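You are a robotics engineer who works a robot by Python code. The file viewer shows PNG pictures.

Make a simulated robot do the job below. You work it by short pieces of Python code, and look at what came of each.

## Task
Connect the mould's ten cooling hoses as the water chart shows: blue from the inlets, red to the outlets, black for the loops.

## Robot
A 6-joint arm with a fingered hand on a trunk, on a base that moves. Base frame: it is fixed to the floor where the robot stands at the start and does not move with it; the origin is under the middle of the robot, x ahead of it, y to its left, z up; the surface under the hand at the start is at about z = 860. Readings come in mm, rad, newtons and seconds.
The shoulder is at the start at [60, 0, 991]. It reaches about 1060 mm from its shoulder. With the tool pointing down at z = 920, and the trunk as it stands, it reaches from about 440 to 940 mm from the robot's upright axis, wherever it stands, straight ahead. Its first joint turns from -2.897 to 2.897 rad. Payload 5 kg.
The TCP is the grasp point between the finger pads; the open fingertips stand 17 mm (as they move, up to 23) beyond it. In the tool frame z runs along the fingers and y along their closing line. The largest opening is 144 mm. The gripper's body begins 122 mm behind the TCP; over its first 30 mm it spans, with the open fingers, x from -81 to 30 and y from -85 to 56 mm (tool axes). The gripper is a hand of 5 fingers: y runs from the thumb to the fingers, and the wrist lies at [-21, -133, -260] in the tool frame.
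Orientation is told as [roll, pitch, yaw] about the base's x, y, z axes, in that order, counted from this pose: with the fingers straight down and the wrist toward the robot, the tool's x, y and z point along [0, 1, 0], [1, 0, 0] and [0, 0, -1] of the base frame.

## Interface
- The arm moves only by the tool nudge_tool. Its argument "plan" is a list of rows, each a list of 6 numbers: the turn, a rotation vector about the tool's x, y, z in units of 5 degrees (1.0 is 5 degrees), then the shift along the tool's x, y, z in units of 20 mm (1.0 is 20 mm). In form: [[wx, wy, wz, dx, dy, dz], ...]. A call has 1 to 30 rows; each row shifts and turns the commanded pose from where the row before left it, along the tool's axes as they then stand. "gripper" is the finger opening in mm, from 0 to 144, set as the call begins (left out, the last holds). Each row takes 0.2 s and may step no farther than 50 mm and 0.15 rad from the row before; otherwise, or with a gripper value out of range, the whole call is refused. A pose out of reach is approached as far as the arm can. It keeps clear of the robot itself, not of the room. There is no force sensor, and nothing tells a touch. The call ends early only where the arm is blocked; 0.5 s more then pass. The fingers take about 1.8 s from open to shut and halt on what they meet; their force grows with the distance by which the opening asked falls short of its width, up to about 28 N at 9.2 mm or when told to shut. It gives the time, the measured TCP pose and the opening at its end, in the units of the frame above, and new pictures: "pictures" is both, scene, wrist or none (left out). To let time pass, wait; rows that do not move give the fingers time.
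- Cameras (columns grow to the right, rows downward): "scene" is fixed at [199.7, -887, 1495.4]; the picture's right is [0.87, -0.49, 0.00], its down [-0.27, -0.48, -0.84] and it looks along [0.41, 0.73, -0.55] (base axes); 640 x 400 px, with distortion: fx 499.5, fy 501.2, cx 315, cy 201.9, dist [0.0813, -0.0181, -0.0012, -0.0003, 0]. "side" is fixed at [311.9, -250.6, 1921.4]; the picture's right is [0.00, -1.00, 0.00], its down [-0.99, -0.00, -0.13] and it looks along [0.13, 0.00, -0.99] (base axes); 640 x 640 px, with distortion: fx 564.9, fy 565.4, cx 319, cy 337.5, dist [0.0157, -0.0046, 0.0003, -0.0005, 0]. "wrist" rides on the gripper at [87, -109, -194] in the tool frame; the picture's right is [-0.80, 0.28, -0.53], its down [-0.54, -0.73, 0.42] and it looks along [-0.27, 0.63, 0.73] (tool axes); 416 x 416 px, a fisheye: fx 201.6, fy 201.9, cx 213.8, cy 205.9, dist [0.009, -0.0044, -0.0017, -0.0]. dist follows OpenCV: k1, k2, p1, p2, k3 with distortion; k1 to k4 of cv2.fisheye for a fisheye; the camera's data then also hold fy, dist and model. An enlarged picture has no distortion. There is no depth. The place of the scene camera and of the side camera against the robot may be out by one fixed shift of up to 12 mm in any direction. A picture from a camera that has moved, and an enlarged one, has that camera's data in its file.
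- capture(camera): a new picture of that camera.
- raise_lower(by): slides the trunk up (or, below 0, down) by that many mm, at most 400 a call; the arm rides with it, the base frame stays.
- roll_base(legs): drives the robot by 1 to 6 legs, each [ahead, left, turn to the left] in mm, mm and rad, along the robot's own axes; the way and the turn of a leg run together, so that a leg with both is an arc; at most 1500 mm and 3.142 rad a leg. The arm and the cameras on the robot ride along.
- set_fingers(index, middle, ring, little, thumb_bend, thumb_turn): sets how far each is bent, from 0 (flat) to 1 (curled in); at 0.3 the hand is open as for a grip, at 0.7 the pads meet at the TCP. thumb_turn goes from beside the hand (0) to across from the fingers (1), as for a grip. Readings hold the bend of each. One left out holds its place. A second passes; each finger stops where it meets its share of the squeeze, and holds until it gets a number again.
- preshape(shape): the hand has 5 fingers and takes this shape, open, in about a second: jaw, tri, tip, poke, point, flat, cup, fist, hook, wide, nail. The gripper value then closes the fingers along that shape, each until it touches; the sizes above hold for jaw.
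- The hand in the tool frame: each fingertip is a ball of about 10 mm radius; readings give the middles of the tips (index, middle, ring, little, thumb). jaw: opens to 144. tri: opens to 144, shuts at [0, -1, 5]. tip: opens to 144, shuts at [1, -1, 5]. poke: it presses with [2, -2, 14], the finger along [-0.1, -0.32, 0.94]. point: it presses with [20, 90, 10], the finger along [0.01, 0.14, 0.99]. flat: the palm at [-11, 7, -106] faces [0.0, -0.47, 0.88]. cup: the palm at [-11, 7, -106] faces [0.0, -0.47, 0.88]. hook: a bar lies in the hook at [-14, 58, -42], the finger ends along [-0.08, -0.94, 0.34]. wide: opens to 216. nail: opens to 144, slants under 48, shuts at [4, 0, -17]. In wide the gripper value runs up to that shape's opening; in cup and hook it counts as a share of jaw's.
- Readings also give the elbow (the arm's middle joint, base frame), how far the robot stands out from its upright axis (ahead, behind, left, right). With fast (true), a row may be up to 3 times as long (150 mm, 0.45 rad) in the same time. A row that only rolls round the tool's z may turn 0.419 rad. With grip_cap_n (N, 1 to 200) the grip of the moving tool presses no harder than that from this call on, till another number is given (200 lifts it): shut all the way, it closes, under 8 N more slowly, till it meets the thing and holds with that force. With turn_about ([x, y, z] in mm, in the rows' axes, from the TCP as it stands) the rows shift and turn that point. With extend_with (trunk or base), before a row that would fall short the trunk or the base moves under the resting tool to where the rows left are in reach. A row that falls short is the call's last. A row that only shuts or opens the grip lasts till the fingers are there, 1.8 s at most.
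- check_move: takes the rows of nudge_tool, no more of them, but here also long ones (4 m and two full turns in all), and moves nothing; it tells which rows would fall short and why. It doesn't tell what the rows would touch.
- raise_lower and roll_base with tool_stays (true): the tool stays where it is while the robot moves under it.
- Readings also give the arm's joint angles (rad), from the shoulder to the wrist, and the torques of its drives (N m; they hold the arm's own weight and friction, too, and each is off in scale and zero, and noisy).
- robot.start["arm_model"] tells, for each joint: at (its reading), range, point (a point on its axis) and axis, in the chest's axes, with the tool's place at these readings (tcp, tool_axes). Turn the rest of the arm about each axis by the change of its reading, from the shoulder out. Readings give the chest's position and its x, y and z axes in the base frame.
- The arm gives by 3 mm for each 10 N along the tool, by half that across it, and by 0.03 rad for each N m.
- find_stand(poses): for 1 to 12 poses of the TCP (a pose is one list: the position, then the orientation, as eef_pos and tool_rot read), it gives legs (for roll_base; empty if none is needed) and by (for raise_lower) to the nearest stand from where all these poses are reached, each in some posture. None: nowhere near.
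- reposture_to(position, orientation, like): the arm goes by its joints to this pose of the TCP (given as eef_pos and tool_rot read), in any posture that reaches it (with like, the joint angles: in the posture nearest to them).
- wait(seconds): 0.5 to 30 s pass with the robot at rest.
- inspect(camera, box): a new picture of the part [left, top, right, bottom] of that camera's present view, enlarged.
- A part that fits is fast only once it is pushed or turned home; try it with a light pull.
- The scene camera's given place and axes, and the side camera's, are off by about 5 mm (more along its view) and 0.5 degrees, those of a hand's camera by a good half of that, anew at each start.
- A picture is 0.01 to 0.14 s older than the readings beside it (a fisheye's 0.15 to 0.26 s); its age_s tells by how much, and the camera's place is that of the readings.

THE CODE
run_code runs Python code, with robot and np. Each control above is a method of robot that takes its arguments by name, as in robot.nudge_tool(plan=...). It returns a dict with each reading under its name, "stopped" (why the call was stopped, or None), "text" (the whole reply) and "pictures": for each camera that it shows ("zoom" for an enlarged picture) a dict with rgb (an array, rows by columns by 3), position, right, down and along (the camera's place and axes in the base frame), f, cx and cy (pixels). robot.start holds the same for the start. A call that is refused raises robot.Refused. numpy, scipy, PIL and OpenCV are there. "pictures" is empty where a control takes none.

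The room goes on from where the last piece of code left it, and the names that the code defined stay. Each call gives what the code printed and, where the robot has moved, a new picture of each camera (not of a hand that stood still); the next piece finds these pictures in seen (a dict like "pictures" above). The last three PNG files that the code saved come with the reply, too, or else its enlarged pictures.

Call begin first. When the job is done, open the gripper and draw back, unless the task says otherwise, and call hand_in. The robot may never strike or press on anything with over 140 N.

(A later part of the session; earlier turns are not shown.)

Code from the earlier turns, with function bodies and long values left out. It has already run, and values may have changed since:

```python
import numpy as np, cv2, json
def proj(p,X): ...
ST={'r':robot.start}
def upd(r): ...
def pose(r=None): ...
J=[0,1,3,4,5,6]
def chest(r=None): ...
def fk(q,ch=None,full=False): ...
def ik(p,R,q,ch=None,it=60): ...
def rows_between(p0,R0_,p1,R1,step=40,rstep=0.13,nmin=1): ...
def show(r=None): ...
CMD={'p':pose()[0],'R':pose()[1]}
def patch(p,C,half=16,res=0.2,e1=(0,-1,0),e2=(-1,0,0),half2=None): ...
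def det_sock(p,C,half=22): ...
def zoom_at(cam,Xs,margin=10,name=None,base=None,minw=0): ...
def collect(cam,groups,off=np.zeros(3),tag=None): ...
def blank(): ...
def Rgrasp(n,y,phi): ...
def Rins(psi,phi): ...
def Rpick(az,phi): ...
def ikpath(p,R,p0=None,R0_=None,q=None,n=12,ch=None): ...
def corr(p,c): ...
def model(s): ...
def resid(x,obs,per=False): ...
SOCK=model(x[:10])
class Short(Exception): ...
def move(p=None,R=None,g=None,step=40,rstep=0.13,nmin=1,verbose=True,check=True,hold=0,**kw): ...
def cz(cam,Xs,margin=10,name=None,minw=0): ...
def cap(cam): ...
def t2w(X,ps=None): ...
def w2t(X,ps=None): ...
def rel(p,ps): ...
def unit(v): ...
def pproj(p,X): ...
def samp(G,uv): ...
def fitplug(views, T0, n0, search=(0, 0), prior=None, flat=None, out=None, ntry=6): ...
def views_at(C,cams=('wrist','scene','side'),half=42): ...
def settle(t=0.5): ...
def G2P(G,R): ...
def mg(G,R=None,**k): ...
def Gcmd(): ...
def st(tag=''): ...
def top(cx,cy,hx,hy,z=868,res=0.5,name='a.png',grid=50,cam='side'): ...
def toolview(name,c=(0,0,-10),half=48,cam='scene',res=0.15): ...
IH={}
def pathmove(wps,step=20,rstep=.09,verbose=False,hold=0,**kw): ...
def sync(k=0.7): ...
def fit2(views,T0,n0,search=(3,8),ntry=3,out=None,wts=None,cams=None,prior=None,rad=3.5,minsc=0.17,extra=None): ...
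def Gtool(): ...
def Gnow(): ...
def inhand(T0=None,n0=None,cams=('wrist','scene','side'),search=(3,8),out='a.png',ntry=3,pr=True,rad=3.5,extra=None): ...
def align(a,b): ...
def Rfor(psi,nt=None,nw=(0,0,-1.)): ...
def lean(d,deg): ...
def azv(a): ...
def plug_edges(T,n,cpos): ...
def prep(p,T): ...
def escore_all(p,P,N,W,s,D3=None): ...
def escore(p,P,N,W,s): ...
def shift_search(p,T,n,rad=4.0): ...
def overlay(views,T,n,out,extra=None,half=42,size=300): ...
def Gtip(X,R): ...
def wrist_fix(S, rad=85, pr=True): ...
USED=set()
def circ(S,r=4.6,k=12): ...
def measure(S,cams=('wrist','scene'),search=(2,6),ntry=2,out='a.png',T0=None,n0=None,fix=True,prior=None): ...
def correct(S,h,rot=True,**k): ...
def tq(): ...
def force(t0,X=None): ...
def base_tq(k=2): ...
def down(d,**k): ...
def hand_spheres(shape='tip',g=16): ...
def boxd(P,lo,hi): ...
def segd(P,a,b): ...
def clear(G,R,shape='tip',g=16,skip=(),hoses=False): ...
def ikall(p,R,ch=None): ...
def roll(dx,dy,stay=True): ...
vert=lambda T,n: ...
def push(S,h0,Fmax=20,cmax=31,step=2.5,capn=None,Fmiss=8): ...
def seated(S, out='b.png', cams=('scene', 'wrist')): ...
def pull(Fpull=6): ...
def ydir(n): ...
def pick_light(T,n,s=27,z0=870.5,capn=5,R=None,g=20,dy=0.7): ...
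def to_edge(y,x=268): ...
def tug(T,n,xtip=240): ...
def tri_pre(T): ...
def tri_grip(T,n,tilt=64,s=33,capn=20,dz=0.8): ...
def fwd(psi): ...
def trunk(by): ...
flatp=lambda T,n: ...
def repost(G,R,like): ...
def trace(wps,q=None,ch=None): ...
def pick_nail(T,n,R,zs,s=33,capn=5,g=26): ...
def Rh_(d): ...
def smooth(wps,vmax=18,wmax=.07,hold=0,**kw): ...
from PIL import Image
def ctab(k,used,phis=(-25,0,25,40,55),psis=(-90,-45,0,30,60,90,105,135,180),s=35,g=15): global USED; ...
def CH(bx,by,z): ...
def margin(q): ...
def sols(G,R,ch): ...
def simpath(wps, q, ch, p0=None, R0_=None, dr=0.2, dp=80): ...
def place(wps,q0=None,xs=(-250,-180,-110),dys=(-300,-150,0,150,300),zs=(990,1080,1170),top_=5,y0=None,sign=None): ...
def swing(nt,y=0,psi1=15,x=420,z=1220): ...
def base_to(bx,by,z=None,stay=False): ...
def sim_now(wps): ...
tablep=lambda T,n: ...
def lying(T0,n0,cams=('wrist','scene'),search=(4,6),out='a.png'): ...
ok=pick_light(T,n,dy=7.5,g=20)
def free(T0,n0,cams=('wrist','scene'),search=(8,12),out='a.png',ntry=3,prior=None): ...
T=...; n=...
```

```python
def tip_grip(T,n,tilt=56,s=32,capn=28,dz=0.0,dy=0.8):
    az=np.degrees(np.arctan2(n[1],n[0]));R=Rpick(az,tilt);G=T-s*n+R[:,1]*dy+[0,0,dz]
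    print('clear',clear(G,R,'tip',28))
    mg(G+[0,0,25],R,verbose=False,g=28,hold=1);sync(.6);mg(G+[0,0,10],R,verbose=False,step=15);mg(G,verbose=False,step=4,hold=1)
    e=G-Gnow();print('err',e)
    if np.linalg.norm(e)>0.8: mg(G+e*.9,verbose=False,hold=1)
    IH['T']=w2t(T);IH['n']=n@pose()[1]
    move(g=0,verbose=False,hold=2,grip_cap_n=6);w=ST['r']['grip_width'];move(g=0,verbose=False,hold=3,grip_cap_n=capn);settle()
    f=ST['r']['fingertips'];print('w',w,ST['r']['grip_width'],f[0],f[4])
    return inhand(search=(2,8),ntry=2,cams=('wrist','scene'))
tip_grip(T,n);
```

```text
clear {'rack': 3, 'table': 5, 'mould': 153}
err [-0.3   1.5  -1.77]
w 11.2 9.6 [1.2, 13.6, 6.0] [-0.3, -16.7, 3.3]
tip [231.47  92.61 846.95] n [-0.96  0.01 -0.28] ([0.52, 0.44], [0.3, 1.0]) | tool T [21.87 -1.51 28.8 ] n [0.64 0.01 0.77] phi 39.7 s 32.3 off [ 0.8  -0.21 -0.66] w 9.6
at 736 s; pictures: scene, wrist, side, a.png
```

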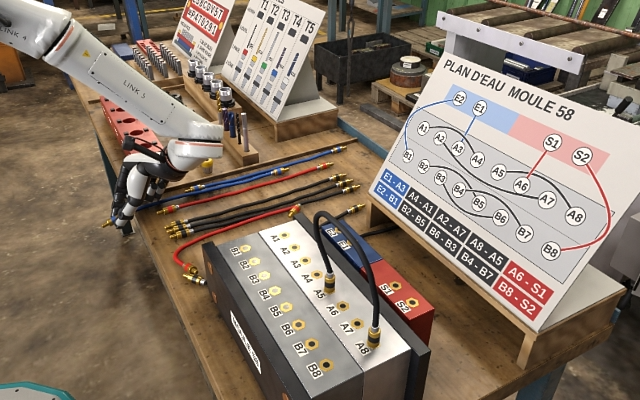

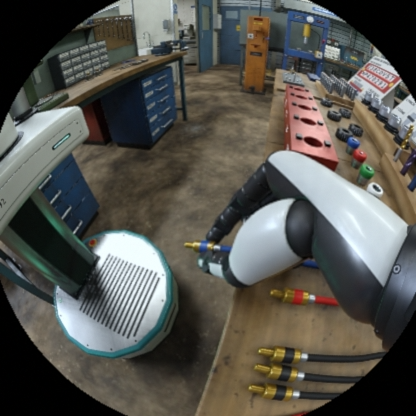

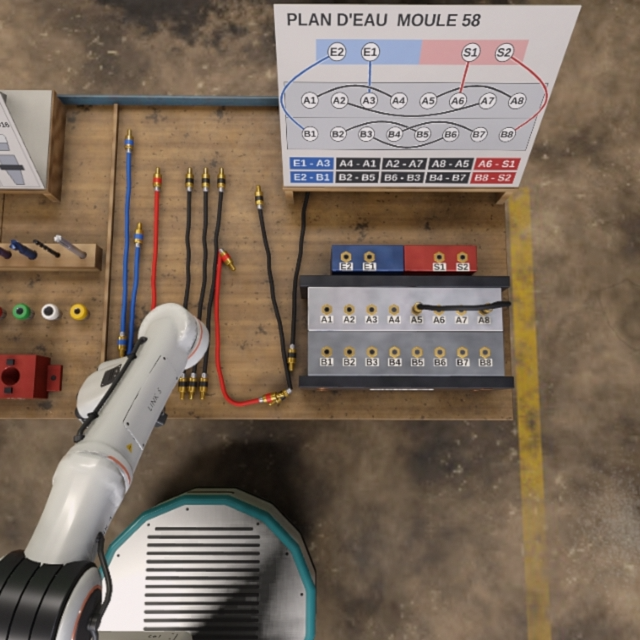

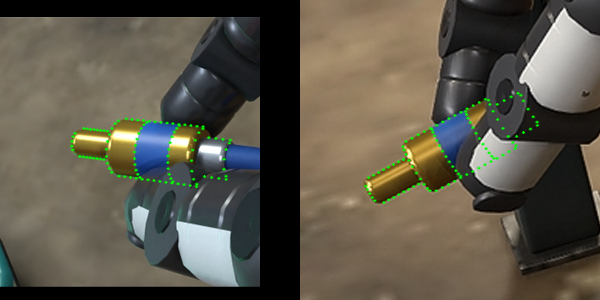

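```python
def swing(nt,y=40,psi1=15,z=1240):
    return [(np.array(G,float),Rfor(ps,nt,lean(azv(d),dg))) for G,ps,d,dg in [([330,y+20,1000],90,0,82),([370,y,z-70],84,-10,78),([410,y,z],68,-55,75),([460,y,z],46,-102,60),([510,y-30,z],28,-145,40),([540,y-80,z],psi1,-180,20)]]
W=[(Gcmd()+[10,0,40],None)]+swing(IH['n'])
sim_now(W)
q,mm,s6,Q=simpath(W,ST['r']['joint angles'],chest(),*pose())
for q in Q: print(np.round(q[J],2))
r=place(W,xs=(-250,-200,-150),dys=(-300,-150,0,150,300),zs=(1100,1175))
```

```text
sim margin -1.00 s6 0.00 [ 0.24  0.94  0.79 -1.06 -2.86  3.  ]
[ 0.16  0.85  1.47 -2.01 -1.83  1.96]
[ 0.19  0.99  0.98 -1.59 -2.52  2.62]
Traceback (most recent call last):
  File "code113", line 7, in <module>
    r=place(W,xs=(-250,-200,-150),dys=(-300,-150,0,150,300),zs=(1100,1175))
  File "code104", line 16, in place
    q0=np.array(ST['r']['joint angles'] if q0 is None else q0);G,R=wps[0];p=G2P(np.array(G,float),R);res=[];y0=G[1] if y0 is None else y0
                                                                            ~~~^^^^^^^^^^^^^^^^^^^^^
  File "code19", line 3, in G2P
    def G2P(G,R): return np.array(G,float)-R@GT
                                           ~^~~
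ValueError: matmul: Input operand 0 does not have enough dimensions (has 0, gufunc core with signature (n?,k),(k,m?)->(n?,m?) requires 1)
at 736 s; pictures: none, as the robot has not moved
```

```python
def mkpath(L,nt=None):
    nt=IH['n'] if nt is None else nt
    return [(np.array(G,float),Rfor(ps,nt,lean(azv(d),dg))) for G,ps,d,dg in L]
def swing(y=40,psi1=15,z=1240):
    return mkpath([([320,y+30,980],88,-2,76),([360,y+10,z-130],72,-28,72),([410,y,z-30],58,-70,68),([460,y,z],42,-110,56),([510,y-30,z],26,-148,38),([540,y-80,z],psi1,-180,20)])
W=[(Gcmd()+[10,0,40],CMD['R'])]+swing()
sim_now(W)
r=place(W,xs=(-250,-200,-150),dys=(-400,-300,-150,0,150),zs=(1100,1175))
q,mm,s6,Q=simpath(W[1:],r[0][6],CH(*r[0][1:4]))
for q in Q: print(np.round(q[J],2))
```

```text
sim margin 0.33 s6 0.28 [-0.03  0.12  1.8   1.72 -0.43 -2.16]
  0.47 base(-250,-305,1175) m0.47 s6 0.48 [-0.4   1.07  1.13 -1.83 -1.57  2.25] [-0.65  0.56  1.27  2.13 -1.14 -1.97]
  0.43 base(-250,-205,1175) m0.43 s6 0.51 [-0.26  0.98  1.31 -1.87 -1.61  2.13] [-0.51  0.4   1.51  1.99 -0.97 -1.96]
  0.41 base(-200,-305,1175) m0.41 s6 0.49 [-0.43  0.95  1.37 -1.83 -1.46  2.13] [-0.7   0.44  1.45  2.11 -1.18 -1.88]
  0.38 base(-250,-55,1175) m0.38 s6 0.47 [-0.03  0.92  1.41 -1.95 -1.71  2.01] [-0.26  0.24  1.73  1.78 -0.68 -1.99]
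  0.35 base(-250,-205,1100) m0.35 s6 0.31 [-0.26  0.85  1.33 -1.84 -1.7   2.24] [-0.51  0.36  1.38  2.16 -1.01 -2.17]
[-0.34  1.08  0.91 -1.74 -1.84  2.53]
[-0.22  0.67  1.32 -1.67 -1.49  2.39]
[-0.21  0.23  1.89 -1.13 -0.87  1.6 ]
[-0.51  0.14  2.02  0.38 -0.57 -0.12]
[-0.68  0.35  1.7   1.51 -0.89 -1.29]
[-0.65  0.56  1.27  2.13 -1.14 -1.97]
at 736 s; pictures: none, as the robot has not moved
```

```python
smooth(W[:4],vmax=18,wmax=.06);settle();inhand(search=(2,12),ntry=2,cams=('wrist','scene'));print(ST['r']['joint angles'])
```

```text
tip [ 399.04   71.87 1208.07] n [-0.36  0.93 -0.08] ([0.38, 0.24], [0.0, 0.1]) | tool T [26.98  7.54 26.4 ] n [0.8  0.18 0.57] phi 54.3 s 32.7 off [-2.29  2.64  2.37] w 8.7
[0.525, 0.311, 0.0, 1.716, -1.269, -1.669, 1.977]
at 744 s; pictures: scene, wrist, side, a.png
```

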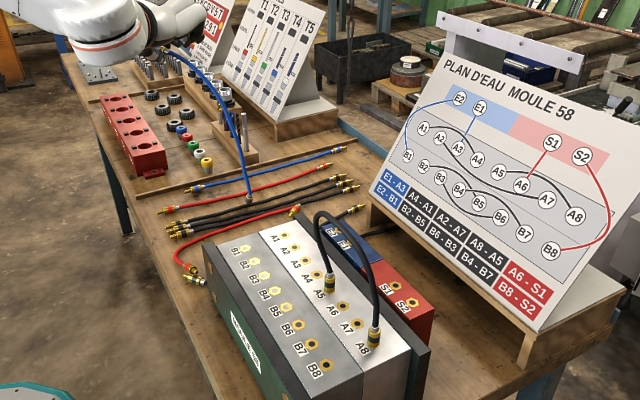

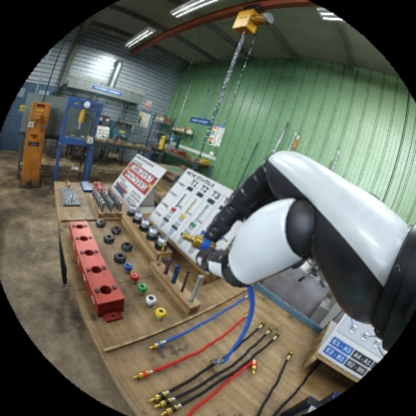

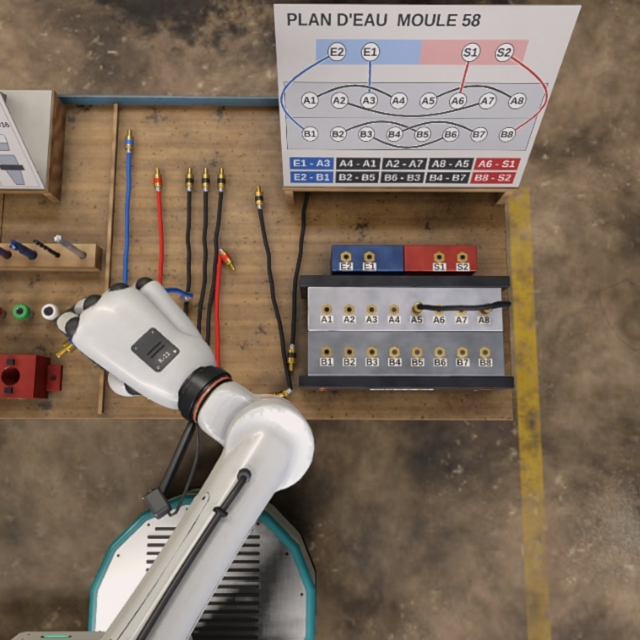

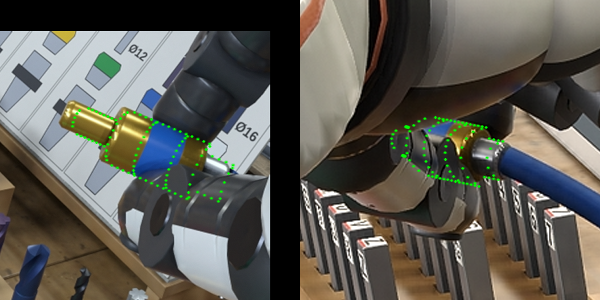

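```python
inhand(search=(4,20),ntry=6,cams=('wrist','scene','side'));st()
```

```text
tip [ 385.42   64.63 1216.26] n [-0.68  0.72  0.13] ([0.57, 0.23, 0.34], [0.1, 0.3, 0.4]) | tool T [35.18 -0.19 13.06] n [ 0.97 -0.02  0.22] phi 77.1 s 32.9 off [-0.07  1.41  0.45] w 8.7
 G [ 406.91   40.06 1211.62] cmd [ 410.   40. 1210.] w 8.7 f [ 4.5 14.3  6.2] [  1.8 -16.1   4.3] tq [  1.67 -22.5  -16.11   3.11   0.42  -0.44]
at 744 s; pictures: a.png
```

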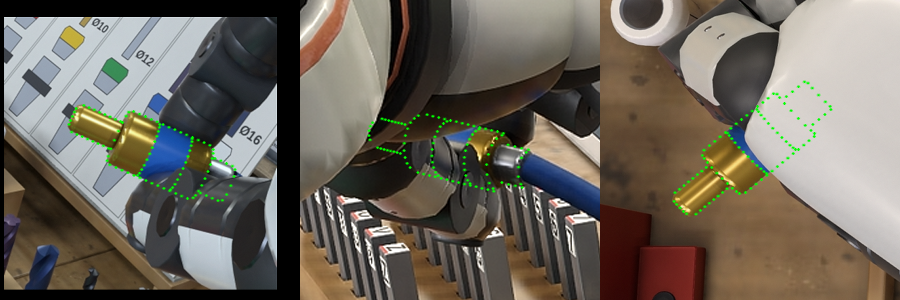

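```python
W=mkpath([([450,30,1230],44,-100,85),([500,0,1240],30,-150,60),([540,-30,1240],18,-185,40)])
if sim_now(W):
    smooth(W,vmax=18,wmax=.06);settle();inhand(search=(3,20),ntry=5,cams=('wrist','scene','side'));st();print(ST['r']['joint angles'])
```

```text
sim margin 0.18 s6 0.80 [-0.21  0.54  1.87  1.31 -1.8  -1.04]
tip [ 559.06  -18.76 1214.3 ] n [ 0.57  0.31 -0.76] ([0.51, 0.52, 0.4], [0.3, 0.6, 1.3]) | tool T [34.25  2.07 -0.53] n [ 0.99  0.04 -0.14] phi 98.2 s 34.1 off [-0.13  2.12 -0.3 ] w 8.4
 G [ 538.46  -30.33 1238.92] cmd [ 540.  -30. 1240.] w 8.4 f [ 1.5 13.4  5.8] [ -0.1 -16.3   3.4] tq [  2.13 -27.1  -14.87  -1.86  -2.87  -0.3 ]
[-0.209, 0.527, 0.0, 1.876, 1.309, -1.798, -1.026]
at 756 s; pictures: scene, wrist, side, a.png
```

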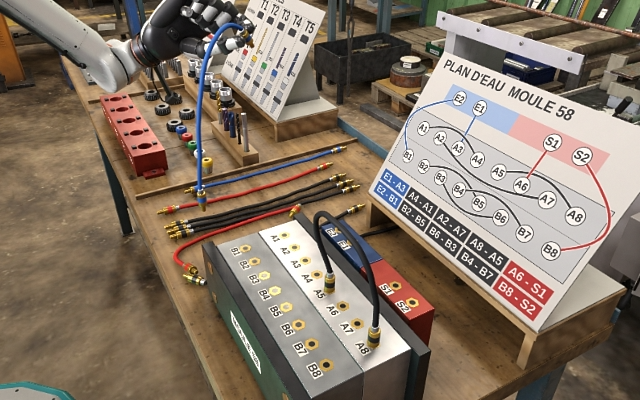

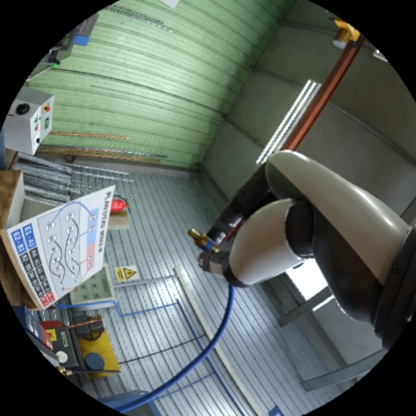

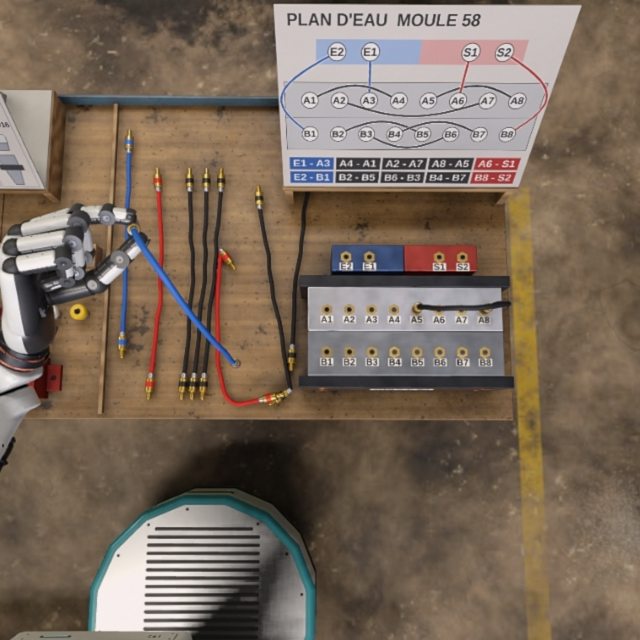

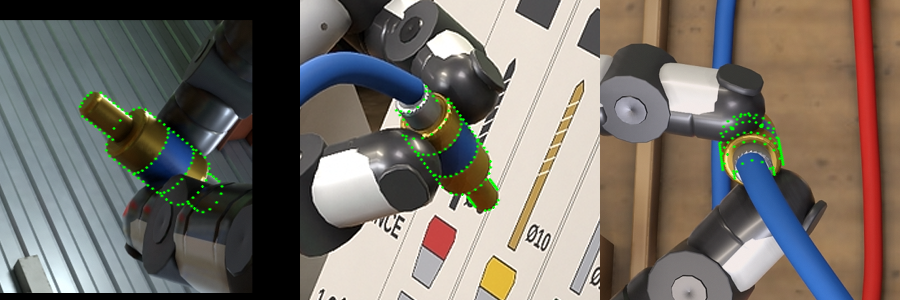

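```python
W=mkpath([([540,-110,1290],22,180,36),([540,-130,1300],26,152,40)])
for G_,R_ in W: print(clear(G_,R_))
if sim_now(W):
    smooth(W,vmax=18,wmax=.06);settle();inhand(search=(3,30),ntry=6,cams=('wrist','scene','side'));st();print(ST['r']['joint angles'])
```

```text
{'rack': 123, 'table': 218, 'mould': 259}
{'rack': 131, 'mould': 171, 'table': 188}
sim margin 0.73 s6 1.86 [ 0.08  0.69  1.76  1.   -2.11 -1.23]
tip [ 561.47 -140.15 1275.04] n [ 0.6  -0.28 -0.75] ([0.43, 0.54, 0.5], [0.3, 0.9, 0.6]) | tool T [35.    3.27 -0.09] n [ 0.99  0.08 -0.14] phi 98.0 s 34.3 off [-0.16  1.79 -0.13] w 8.9
 G [ 539.52 -131.53 1300.02] cmd [ 540. -130. 1300.] w 8.9 f [ 1.5 13.4  5.8] [  1.1 -15.9   3.8] tq [  1.51 -29.63 -14.81  -0.79  -1.83  -0.37]
[0.08, 0.688, 0.0, 1.766, 0.998, -2.112, -1.218]
at 764 s; pictures: scene, wrist, side, a.png
```

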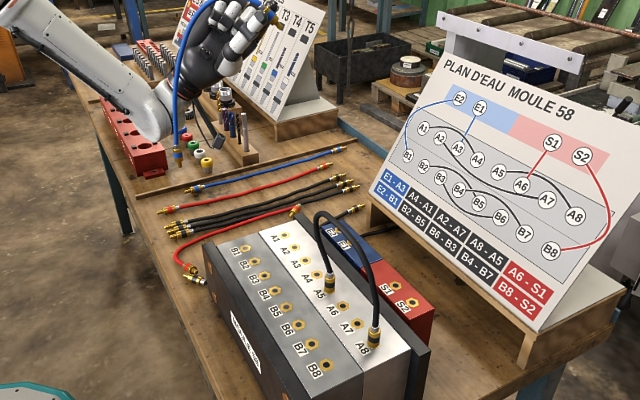

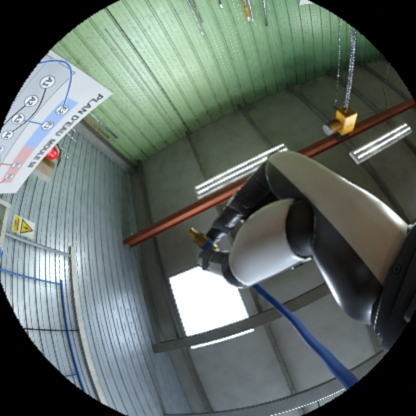

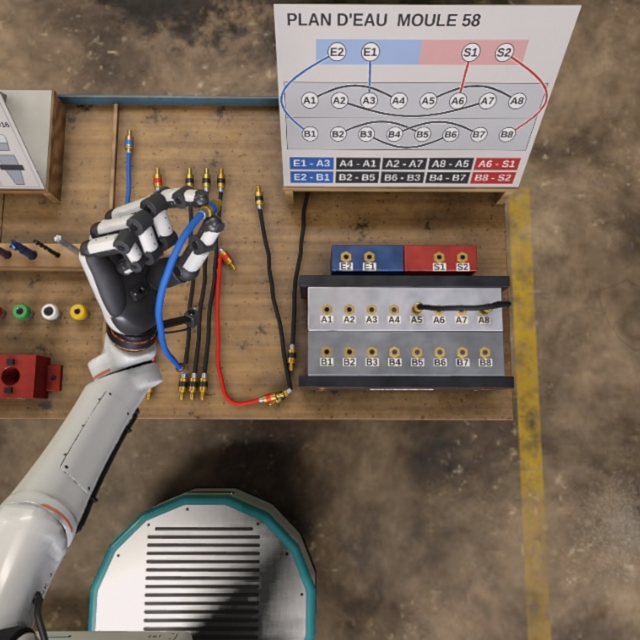

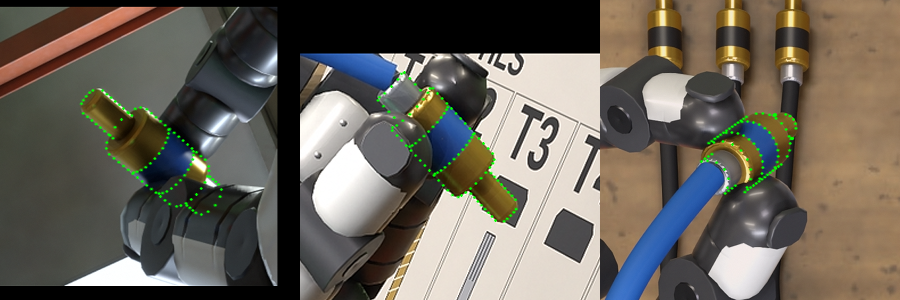

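```python
def quickphi(srch=25):
    T,n=inhand(search=(2,srch),ntry=4,cams=('wrist','side'));return np.degrees(np.arctan2(IH['n'][0],IH['n'][2]))
for c_ in (20,15):
    move(g=0,verbose=False,hold=5,grip_cap_n=c_);settle()
    ph=quickphi()
    if ph<85 or min(IH['sc'])<.25: break
move(g=0,verbose=False,hold=2,grip_cap_n=28)
```

```text
tip [ 561.32 -145.79 1279.87] n [ 0.63 -0.43 -0.65] ([0.46, 0.52], [0.0, 0.1]) | tool T [34.15  2.15  7.22] n [1.   0.06 0.04] phi 87.5 s 34.3 off [-0.12  1.69  0.3 ] w 8.6
tip [ 560.94 -156.35 1291.39] n [ 0.61 -0.73 -0.3 ] ([0.51, 0.55], [0.2, 0.5]) | tool T [30.3   0.83 22.39] n [0.87 0.03 0.48] phi 61.0 s 33.9 off [-0.45  1.53  0.73] w 9.3
at 777 s; pictures: scene, wrist, side, a.png
```

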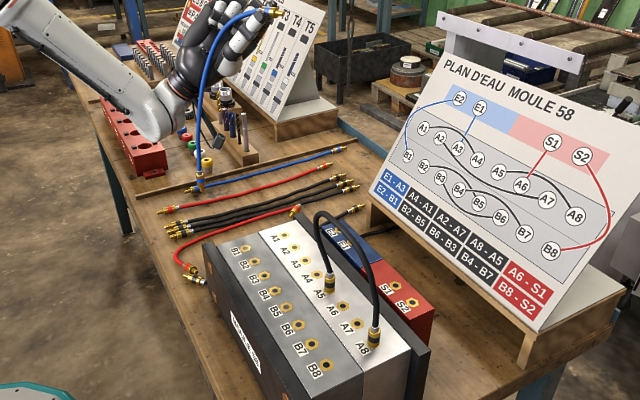

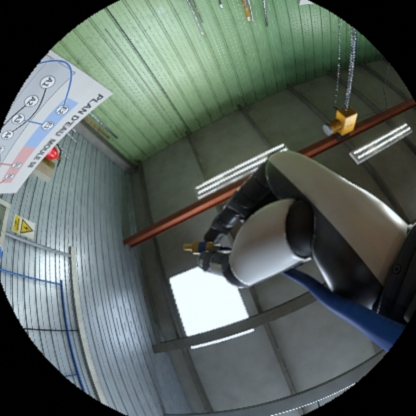

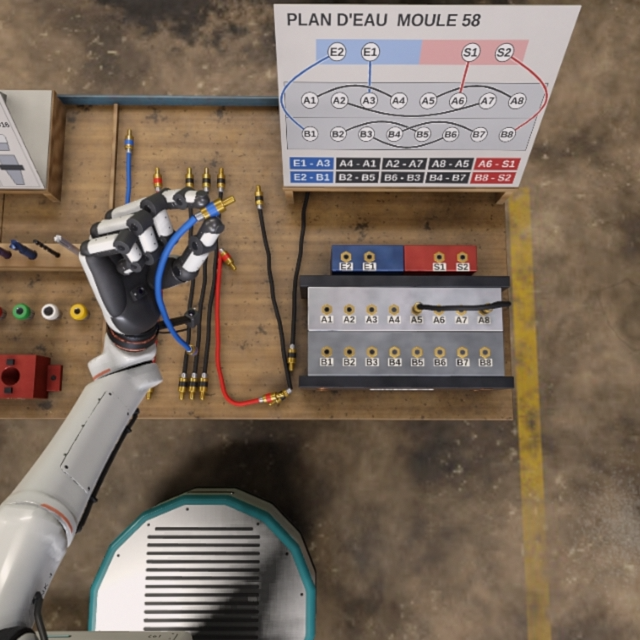

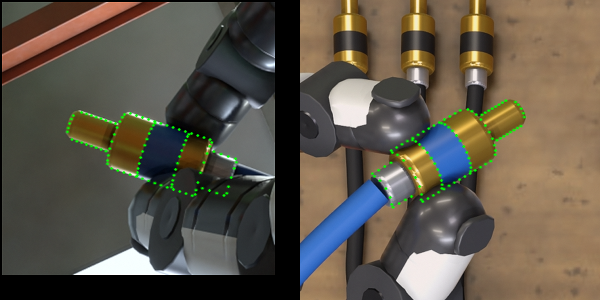

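```python
move(g=0,verbose=False,hold=5,grip_cap_n=11);settle();ph=quickphi(20)
move(g=0,verbose=False,hold=3,grip_cap_n=28);settle();ph=quickphi(8);st()
```

```text
tip [ 554.62 -162.13 1310.84] n [ 0.45 -0.87  0.21] ([0.52, 0.57], [0.2, 0.7]) | tool T [15.59 -0.07 37.7 ] n [0.49 0.01 0.87] phi 29.1 s 34.6 off [-1.72  1.69  0.93] w 3.9
tip [ 552.56 -162.23 1313.21] n [ 0.39 -0.88  0.28] ([0.44, 0.54], [0.2, 0.5]) | tool T [12.8  -0.92 38.87] n [ 0.4  -0.01  0.91] phi 23.8 s 36.0 off [-1.84  1.17  0.82] w 2.9
 G [ 538.5  -131.42 1300.9 ] cmd [ 540. -130. 1300.] w 2.9 f [ 2.2 13.3  5.5] [ -2.  -16.8   4.8] tq [  1.64 -29.21 -14.74  -0.7   -1.88  -0.29]
at 785 s; pictures: scene, wrist, side, a.png
```

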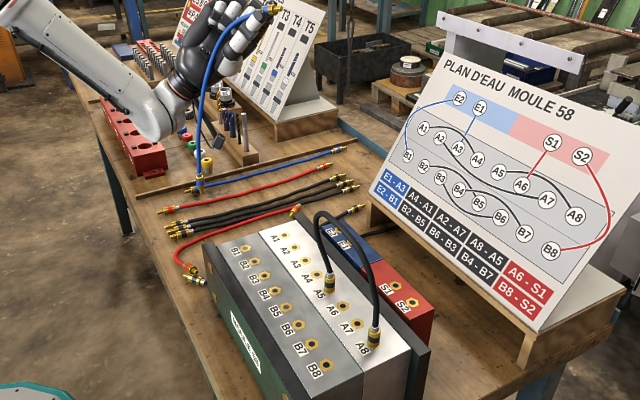

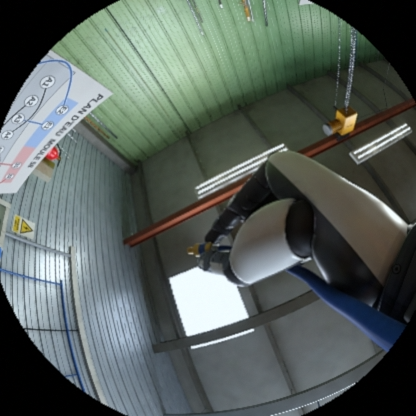

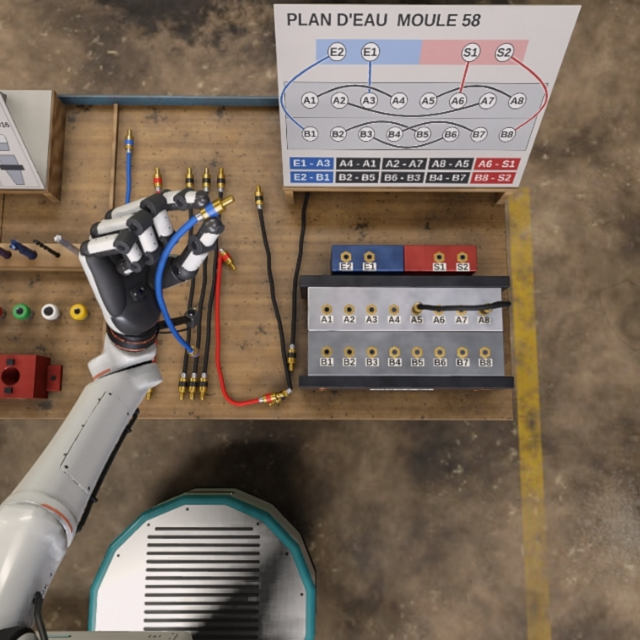

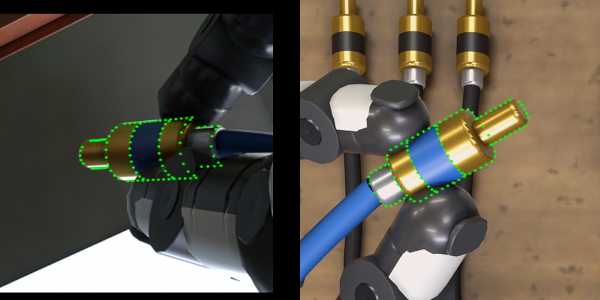

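```python
move(g=0,verbose=False,hold=1,grip_cap_n=22)
u=-pose()[1]@IH['n'];print(np.degrees(np.arctan2(u[1],u[0])),np.degrees(np.arccos(u[2])))
W=mkpath([([540,-130,1290],26,135,75),([540,-140,1260],26,160,45),([530,-160,1230],26,175,22)])
if sim_now(W):
    smooth(W,vmax=18,wmax=.07);settle();inhand(search=(3,20),ntry=4,cams=('wrist','scene'));st();print(ST['r']['joint angles'])
```

```text
113.97127736404762 106.30997968395472
sim margin 0.49 s6 0.32 [ 0.4   0.16  1.72 -1.86 -0.4   1.29]
tip [ 543.48 -164.38 1198.9 ] n [ 0.37 -0.06 -0.93] ([0.52, 0.54], [0.2, 0.6]) | tool T [11.58 -0.39 37.25] n [ 0.38 -0.02  0.92] phi 22.5 s 33.7 off [-0.63  2.96  0.34] w 2.5
 G [ 528.11 -163.05 1229.  ] cmd [ 530. -160. 1230.] w 2.5 f [ 1.5 11.5  6.5] [ -2.9 -16.6   5.1] tq [  1.62 -22.93 -18.98   1.12   1.32  -0.29]
[0.4, 0.164, 0.0, 1.717, -1.861, -0.405, 1.286]
at 795 s; pictures: scene, wrist, side, a.png
```

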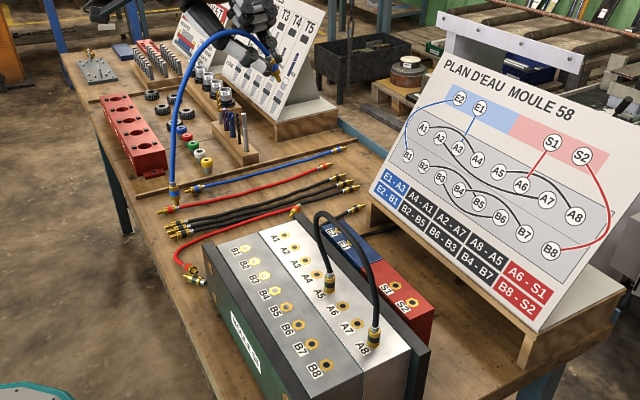

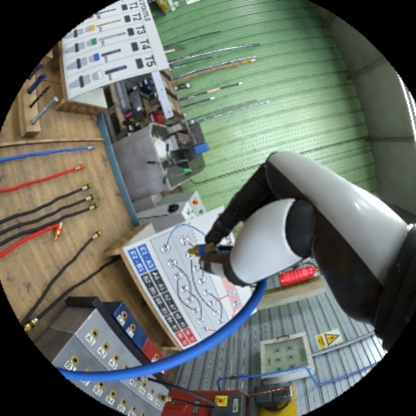

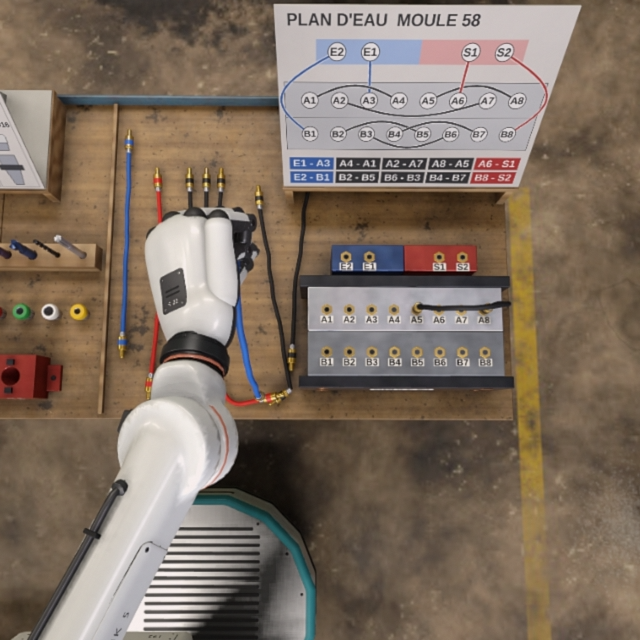

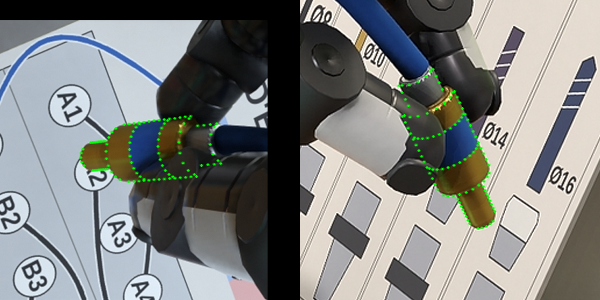

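```python
def approach(k,psi=26,h=18,lead=35,dg=20):
    S=SOCK[k];Rf=Rfor(psi);Gf=Gtip(S+[0,0,h],Rf);Rl=Rfor(psi,None,lean(azv(178),dg))
    return [(np.r_[Gf[0]-lead,Gf[1],1200],Rl),(Gf+[-lead,0,25],Rl),(Gf+[0,0,8],Rfor(psi,None,lean(azv(178),6))),(Gf,Rf)]
W=approach('A3');print([clear(*w) for w in W])
if sim_now(W):
    smooth(W,vmax=20,wmax=.05);settle();sync();measure(SOCK['A3'],search=(3,10),ntry=3);st()
```

```text
[{'A5': 189, 'mould': 209, 'manifold': 238}, {'mould': 58, 'A5': 76, 'manifold': 109}, {'mould': 45, 'A5': 58, 'manifold': 69}, {'mould': 39, 'A5': 56, 'manifold': 63}]
sim margin 0.59 s6 0.55 [ 0.67  0.65  1.34 -2.17 -0.76  1.58]
wrist fix 6 [ 0.05 -0.67  0.9 ] res [0.17 0.02 0.14 0.14 0.06 0.22]
tip-socket [ 0.25 -3.55 17.36] n [ 0.08 -0.07 -0.99] tilt 6.0 ([0.48, 0.46], [0.1, 0.1]) | tool T [ 9.58 -0.5  40.79] n [0.29 0.02 0.96] w 2.5
 G [ 485.05 -349.12 1025.41] cmd [ 487.75 -347.73 1024.91] w 2.5 f [ 2.1 11.9  5.8] [ -2.1 -17.2   4.2] tq [  2.04 -31.23 -17.88   1.41   1.51  -0.34]
at 806 s; pictures: scene, wrist, side, a.png
```

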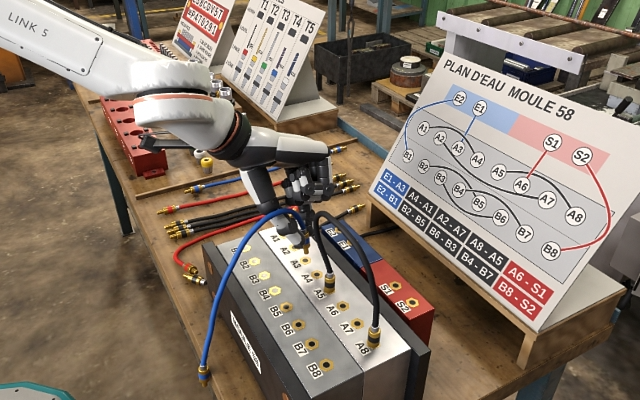

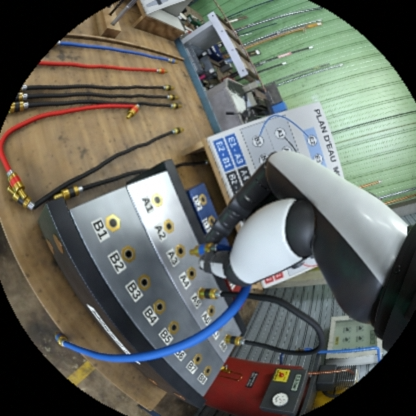

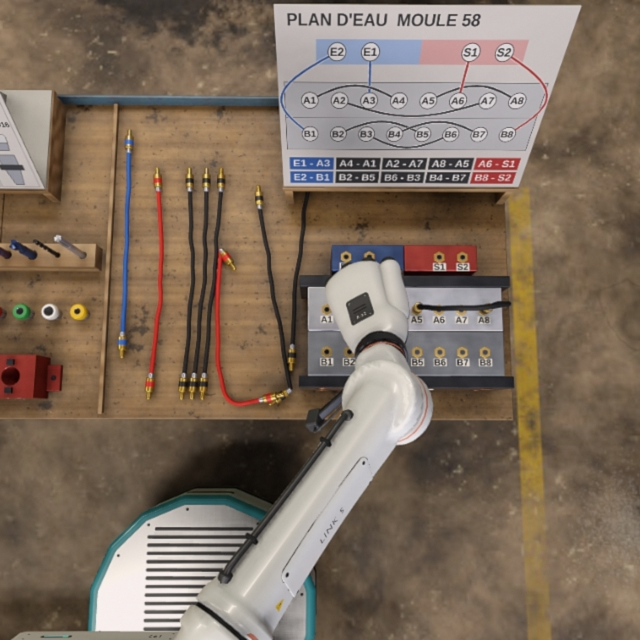

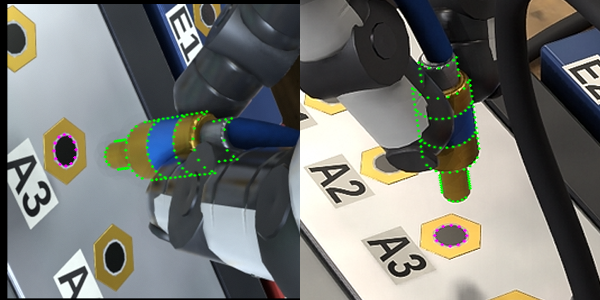

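```python
S=SOCK['A3'];correct(S,8,step=5,rstep=.04);settle();measure(S,search=(2,6));
correct(S,3,step=4,rstep=.04);settle();T,n=measure(S,search=(2,5),out='b.png')
```

```text
wrist fix 6 [-0.82 -0.31 -0.32] res [0.12 0.1  0.1  0.13 0.15 0.16]
tip-socket [ 1.57 -1.6   7.71] n [ 0.02 -0.05 -1.  ] tilt 3.2 ([0.47, 0.45], [0.1, 0.1]) | tool T [ 8.36 -1.66 40.37] n [0.24 0.01 0.97] w 2.5
wrist fix 4 [ 0.08 -0.48 -0.46] res [0.12 0.07 0.05 0.07]
tip-socket [ 0.45 -0.86  3.62] n [ 0.01 -0.02 -1.  ] tilt 1.3 ([0.46, 0.45], [0.1, 0.1]) | tool T [ 6.01 -0.89 40.24] n [0.21 0.02 0.98] w 2.5
at 817 s; pictures: scene, wrist, side, a.png, b.png
```

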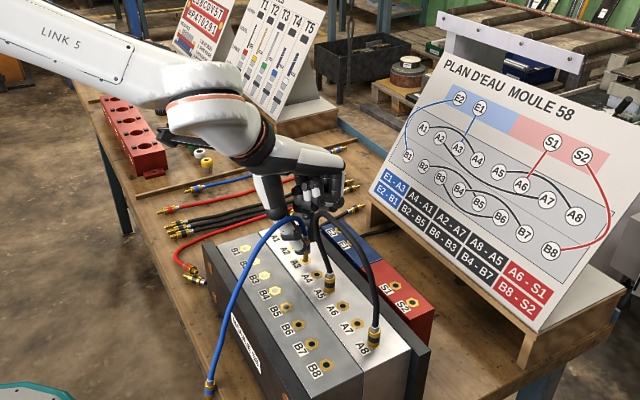

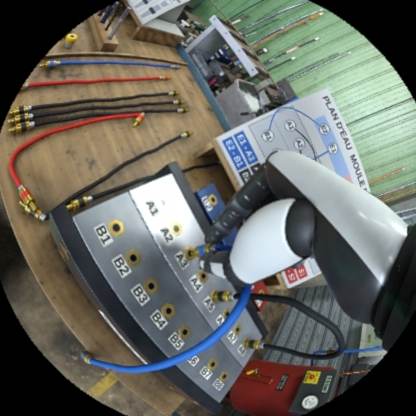

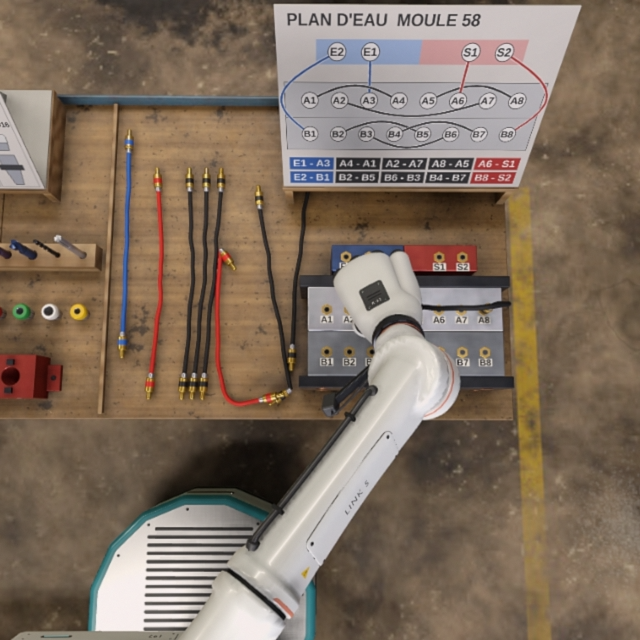

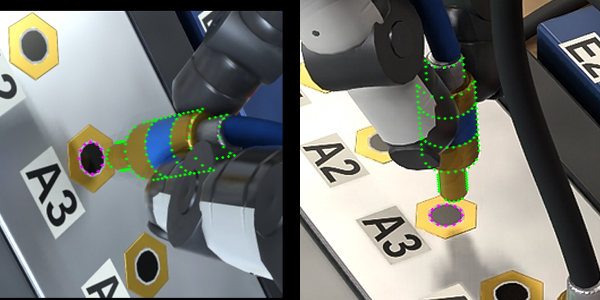

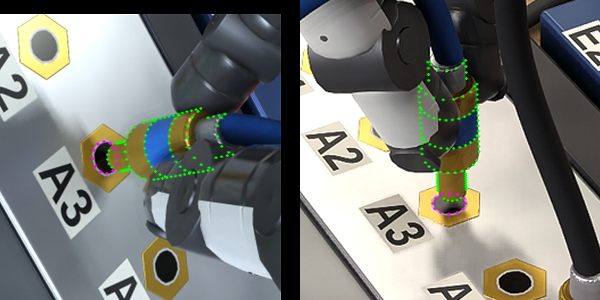

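```python
correct(S,2,rot=False); push(S,2,capn=26)
ok=pull();print(ok);settle();print(seated(S))
```

```text
0.5/-0.5 F(0,-0,-0) w1.6 | 3.0/2.9 F(0,2,1) w1.6 | 5.5/3.3 F(1,1,4) w1.6 | 8.0/4.5 F(1,2,6) w1.6 | 10.5/7.6 F(1,1,5) w1.6 | 12.5/7.7 F(1,2,8) w1.6 | 14.5/7.2 F(1,2,9) w1.6 | 16.5/9.7 F(1,2,10) w1.6 | 18.5/9.7 F(1,2,13) w1.6 | 20.5/10.2 F(1,1,14) w1.6 | 22.5/14.6 F(0,1,12) w1.6
pull 0.2 F8 | 0.4 F4 | 0.5 F2 | 1.4 F-3 | 1.8 F-8
True
depth by view {'scene': (13.25, 0.38), 'wrist': (13.5, 0.54)}
[(13.25, 0.38), (13.5, 0.54)]
at 833 s; pictures: scene, wrist, side, b.png
```

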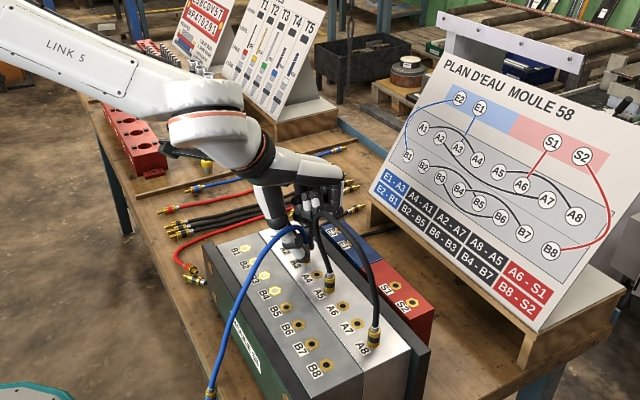

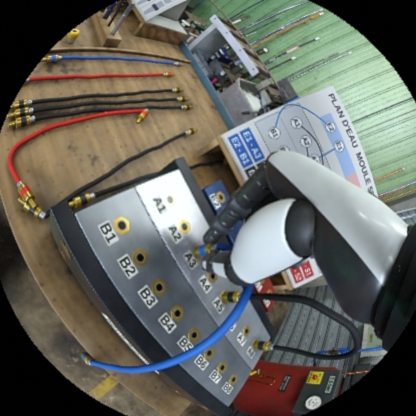

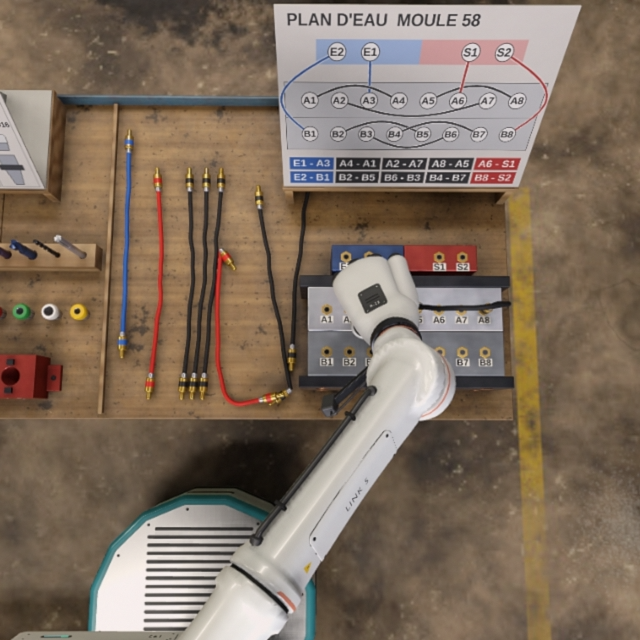

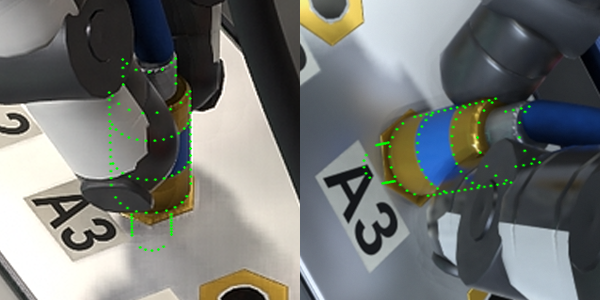

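```python
def release(k,side=35,up=70,g=28,out=None):
    move(g=g,verbose=False,hold=3,grip_cap_n=200);USED.add(k);R=CMD['R'];m=unit(np.cross(R[:,1],[0,0,-1.]));G=Gcmd()
    pathmove([(G+m*side*.5+[0,0,18],None),(G+m*side+[0,0,up],None),(G+m*(side+30)+[0,0,up+80],None)],step=14);settle()
release('A3');seated(S);st()
```

```text
depth by view {'scene': (15.25, 0.69), 'wrist': (15.25, 0.58)}
 G [ 459.59 -288.13 1142.4 ] cmd [ 460.77 -287.72 1142.72] w 29.9 f [-0.4 25.1  5.5] [ -0.2 -24.8   3.9] tq [  1.68 -28.56 -17.46   1.54   1.93  -0.27]
at 838 s; pictures: scene, wrist, side, b.png
```

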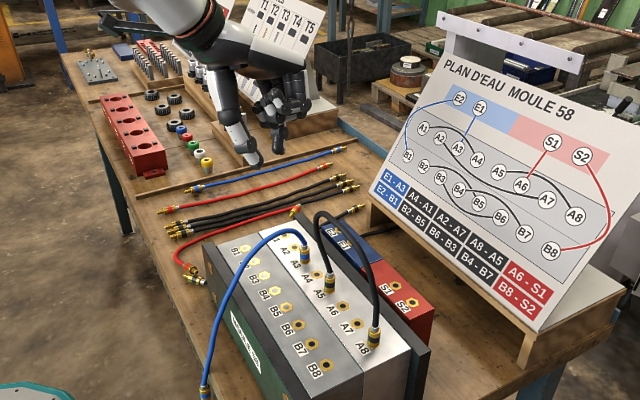

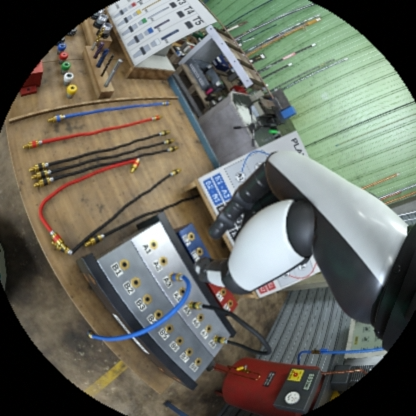

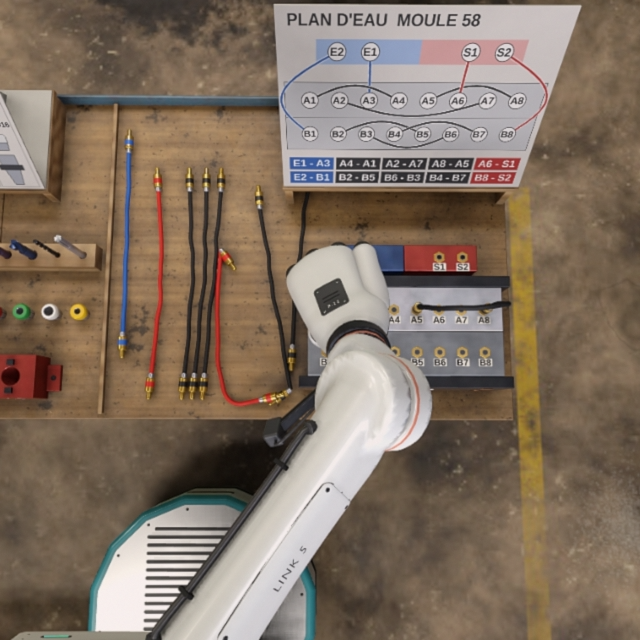

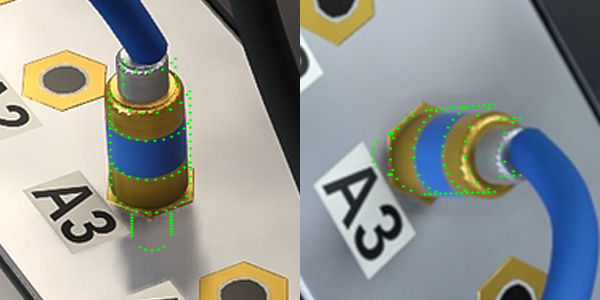

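```python
Gt=np.array([288,-410,812.]);Rg=Rins(85,40)
def seq2(Gt,k,psi=20,phi=40,psig=85):
    S=SOCK[k];Rg=Rins(psig,phi);Ri=Rins(psi,phi)
    return [(Gt-90*Rg[:,2]+[-20,0,0],Rg),(Gt,Rg),(Gt+[-30,0,120],Rg),(np.array([300,Gt[1]+90,1070]),Rins((psig+psi)/2,phi)),(np.array([(300+S[0])/2,S[1]+130,1090]),Ri),(S+[0,50,110],Ri),(S+[0,0,20],Ri)]
W=seq2(Gt,'E1');print([clear(*w) for w in W]);sim_now([(Gcmd()+[-170,0,0],Rins(60,30))]+W)
r=place(W,[.82,.75,0,1.82,-1.86,-1.24,.22],xs=(-250,-200,-150),dys=(100,250,400,500),zs=(1050,1110,1175))
```

```text
[{'table': 81, 'mould': 131, 'A3': 257}, {'table': 5, 'mould': 53, 'A5': 191}, {'table': 72, 'mould': 86, 'A5': 212}, {'mould': 96, 'A3': 176, 'table': 197}, {'mould': 106, 'A3': 148, 'manifold': 158}, {'manifold': 98, 'mould': 99, 'A3': 99}, {'manifold': 8, 'mould': 14, 'A3': 38}]
sim margin -1.00 s6 0.00 [ 0.38  0.17  1.95 -2.86 -0.12  2.01]
  0.28 base(-150,95,1110) m0.28 s6 0.26 [ 1.35  0.83  1.41 -1.82 -1.84  0.36] [ 0.6   0.58  1.52 -2.11 -0.27  1.16]
  0.20 base(-150,95,1175) m0.38 s6 0.16 [ 1.36  0.94  1.39 -1.86 -1.75  0.26] [ 0.6   0.67  1.55 -1.6  -0.22  0.62]
  0.18 base(-150,95,1050) m0.18 s6 0.37 [ 1.35  0.74  1.4  -1.77 -1.95  0.48] [ 0.6   0.52  1.47 -2.39 -0.37  1.5 ]
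  0.14 base(-200,95,1175) m0.27 s6 0.12 [ 1.28  0.97  1.33 -1.83 -1.73  0.31] [ 0.56  0.78  1.37 -2.04 -0.21  1.08]
  0.13 base(-200,95,1110) m0.13 s6 0.25 [ 1.28  0.86  1.35 -1.8  -1.81  0.41] [ 0.56  0.7   1.34 -2.4  -0.3   1.5 ]
at 838 s; pictures: none, as the robot has not moved
```

```python
W=[([330,-290,1150],Rins(75,35))]
assert sim_now(W);smooth(W,vmax=35,wmax=.1)
base_to(-245,-170,1110,True)
def wview(C,half=70):
    settle();return views_at(np.array(C,float),('wrist',),half=half)[0]
W=[([215,-360,1000],Rg),(Gt-100*Rg[:,2]+[-15,60,0],Rins(60,40))]
print([clear(*w) for w in W]);assert sim_now(W+[(Gt-80*Rg[:,2]+[-10,0,0],Rg)])
smooth(W,vmax=35,wmax=.1);v1=wview(Gt)
smooth([(Gt-80*Rg[:,2]+[-10,0,0],Rg)],vmax=30,wmax=.1);v2=wview(Gt)
Image.fromarray(np.hstack([v1['rgb'],v2['rgb']])).save('b.png');print(proj(v1,Gt),proj(v2,Gt),v1['position'],v2['position'])
```

```text
sim margin 0.72 s6 1.16 [ 0.92  0.34  1.54 -1.77 -1.64  0.96]
base [-244.5, -167.5, 0.007] None [0.56, -0.065, 0.0, 2.037, -1.841, -1.237, 0.946]
chest [-243.7, -165.1, 1111.1] G [ 329.7  -286.71 1150.53] q [ 0.56 -0.09  1.97 -1.86 -1.3   1.05]
[{'mould': 131, 'table': 152, 'A3': 253}, {'table': 78, 'mould': 122, 'A3': 248}]
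sim margin -1.00 s6 0.00 [ 0.85  0.11  2.57 -1.31 -0.96 -0.12]
Traceback (most recent call last):
  File "code127", line 7, in <module>
    print([clear(*w) for w in W]);assert sim_now(W+[(Gt-80*Rg[:,2]+[-10,0,0],Rg)])
                                         ~~~~~~~^^^^^^^^^^^^^^^^^^^^^^^^^^^^^^^^^^
AssertionError
at 848 s; pictures: scene, wrist, side
```

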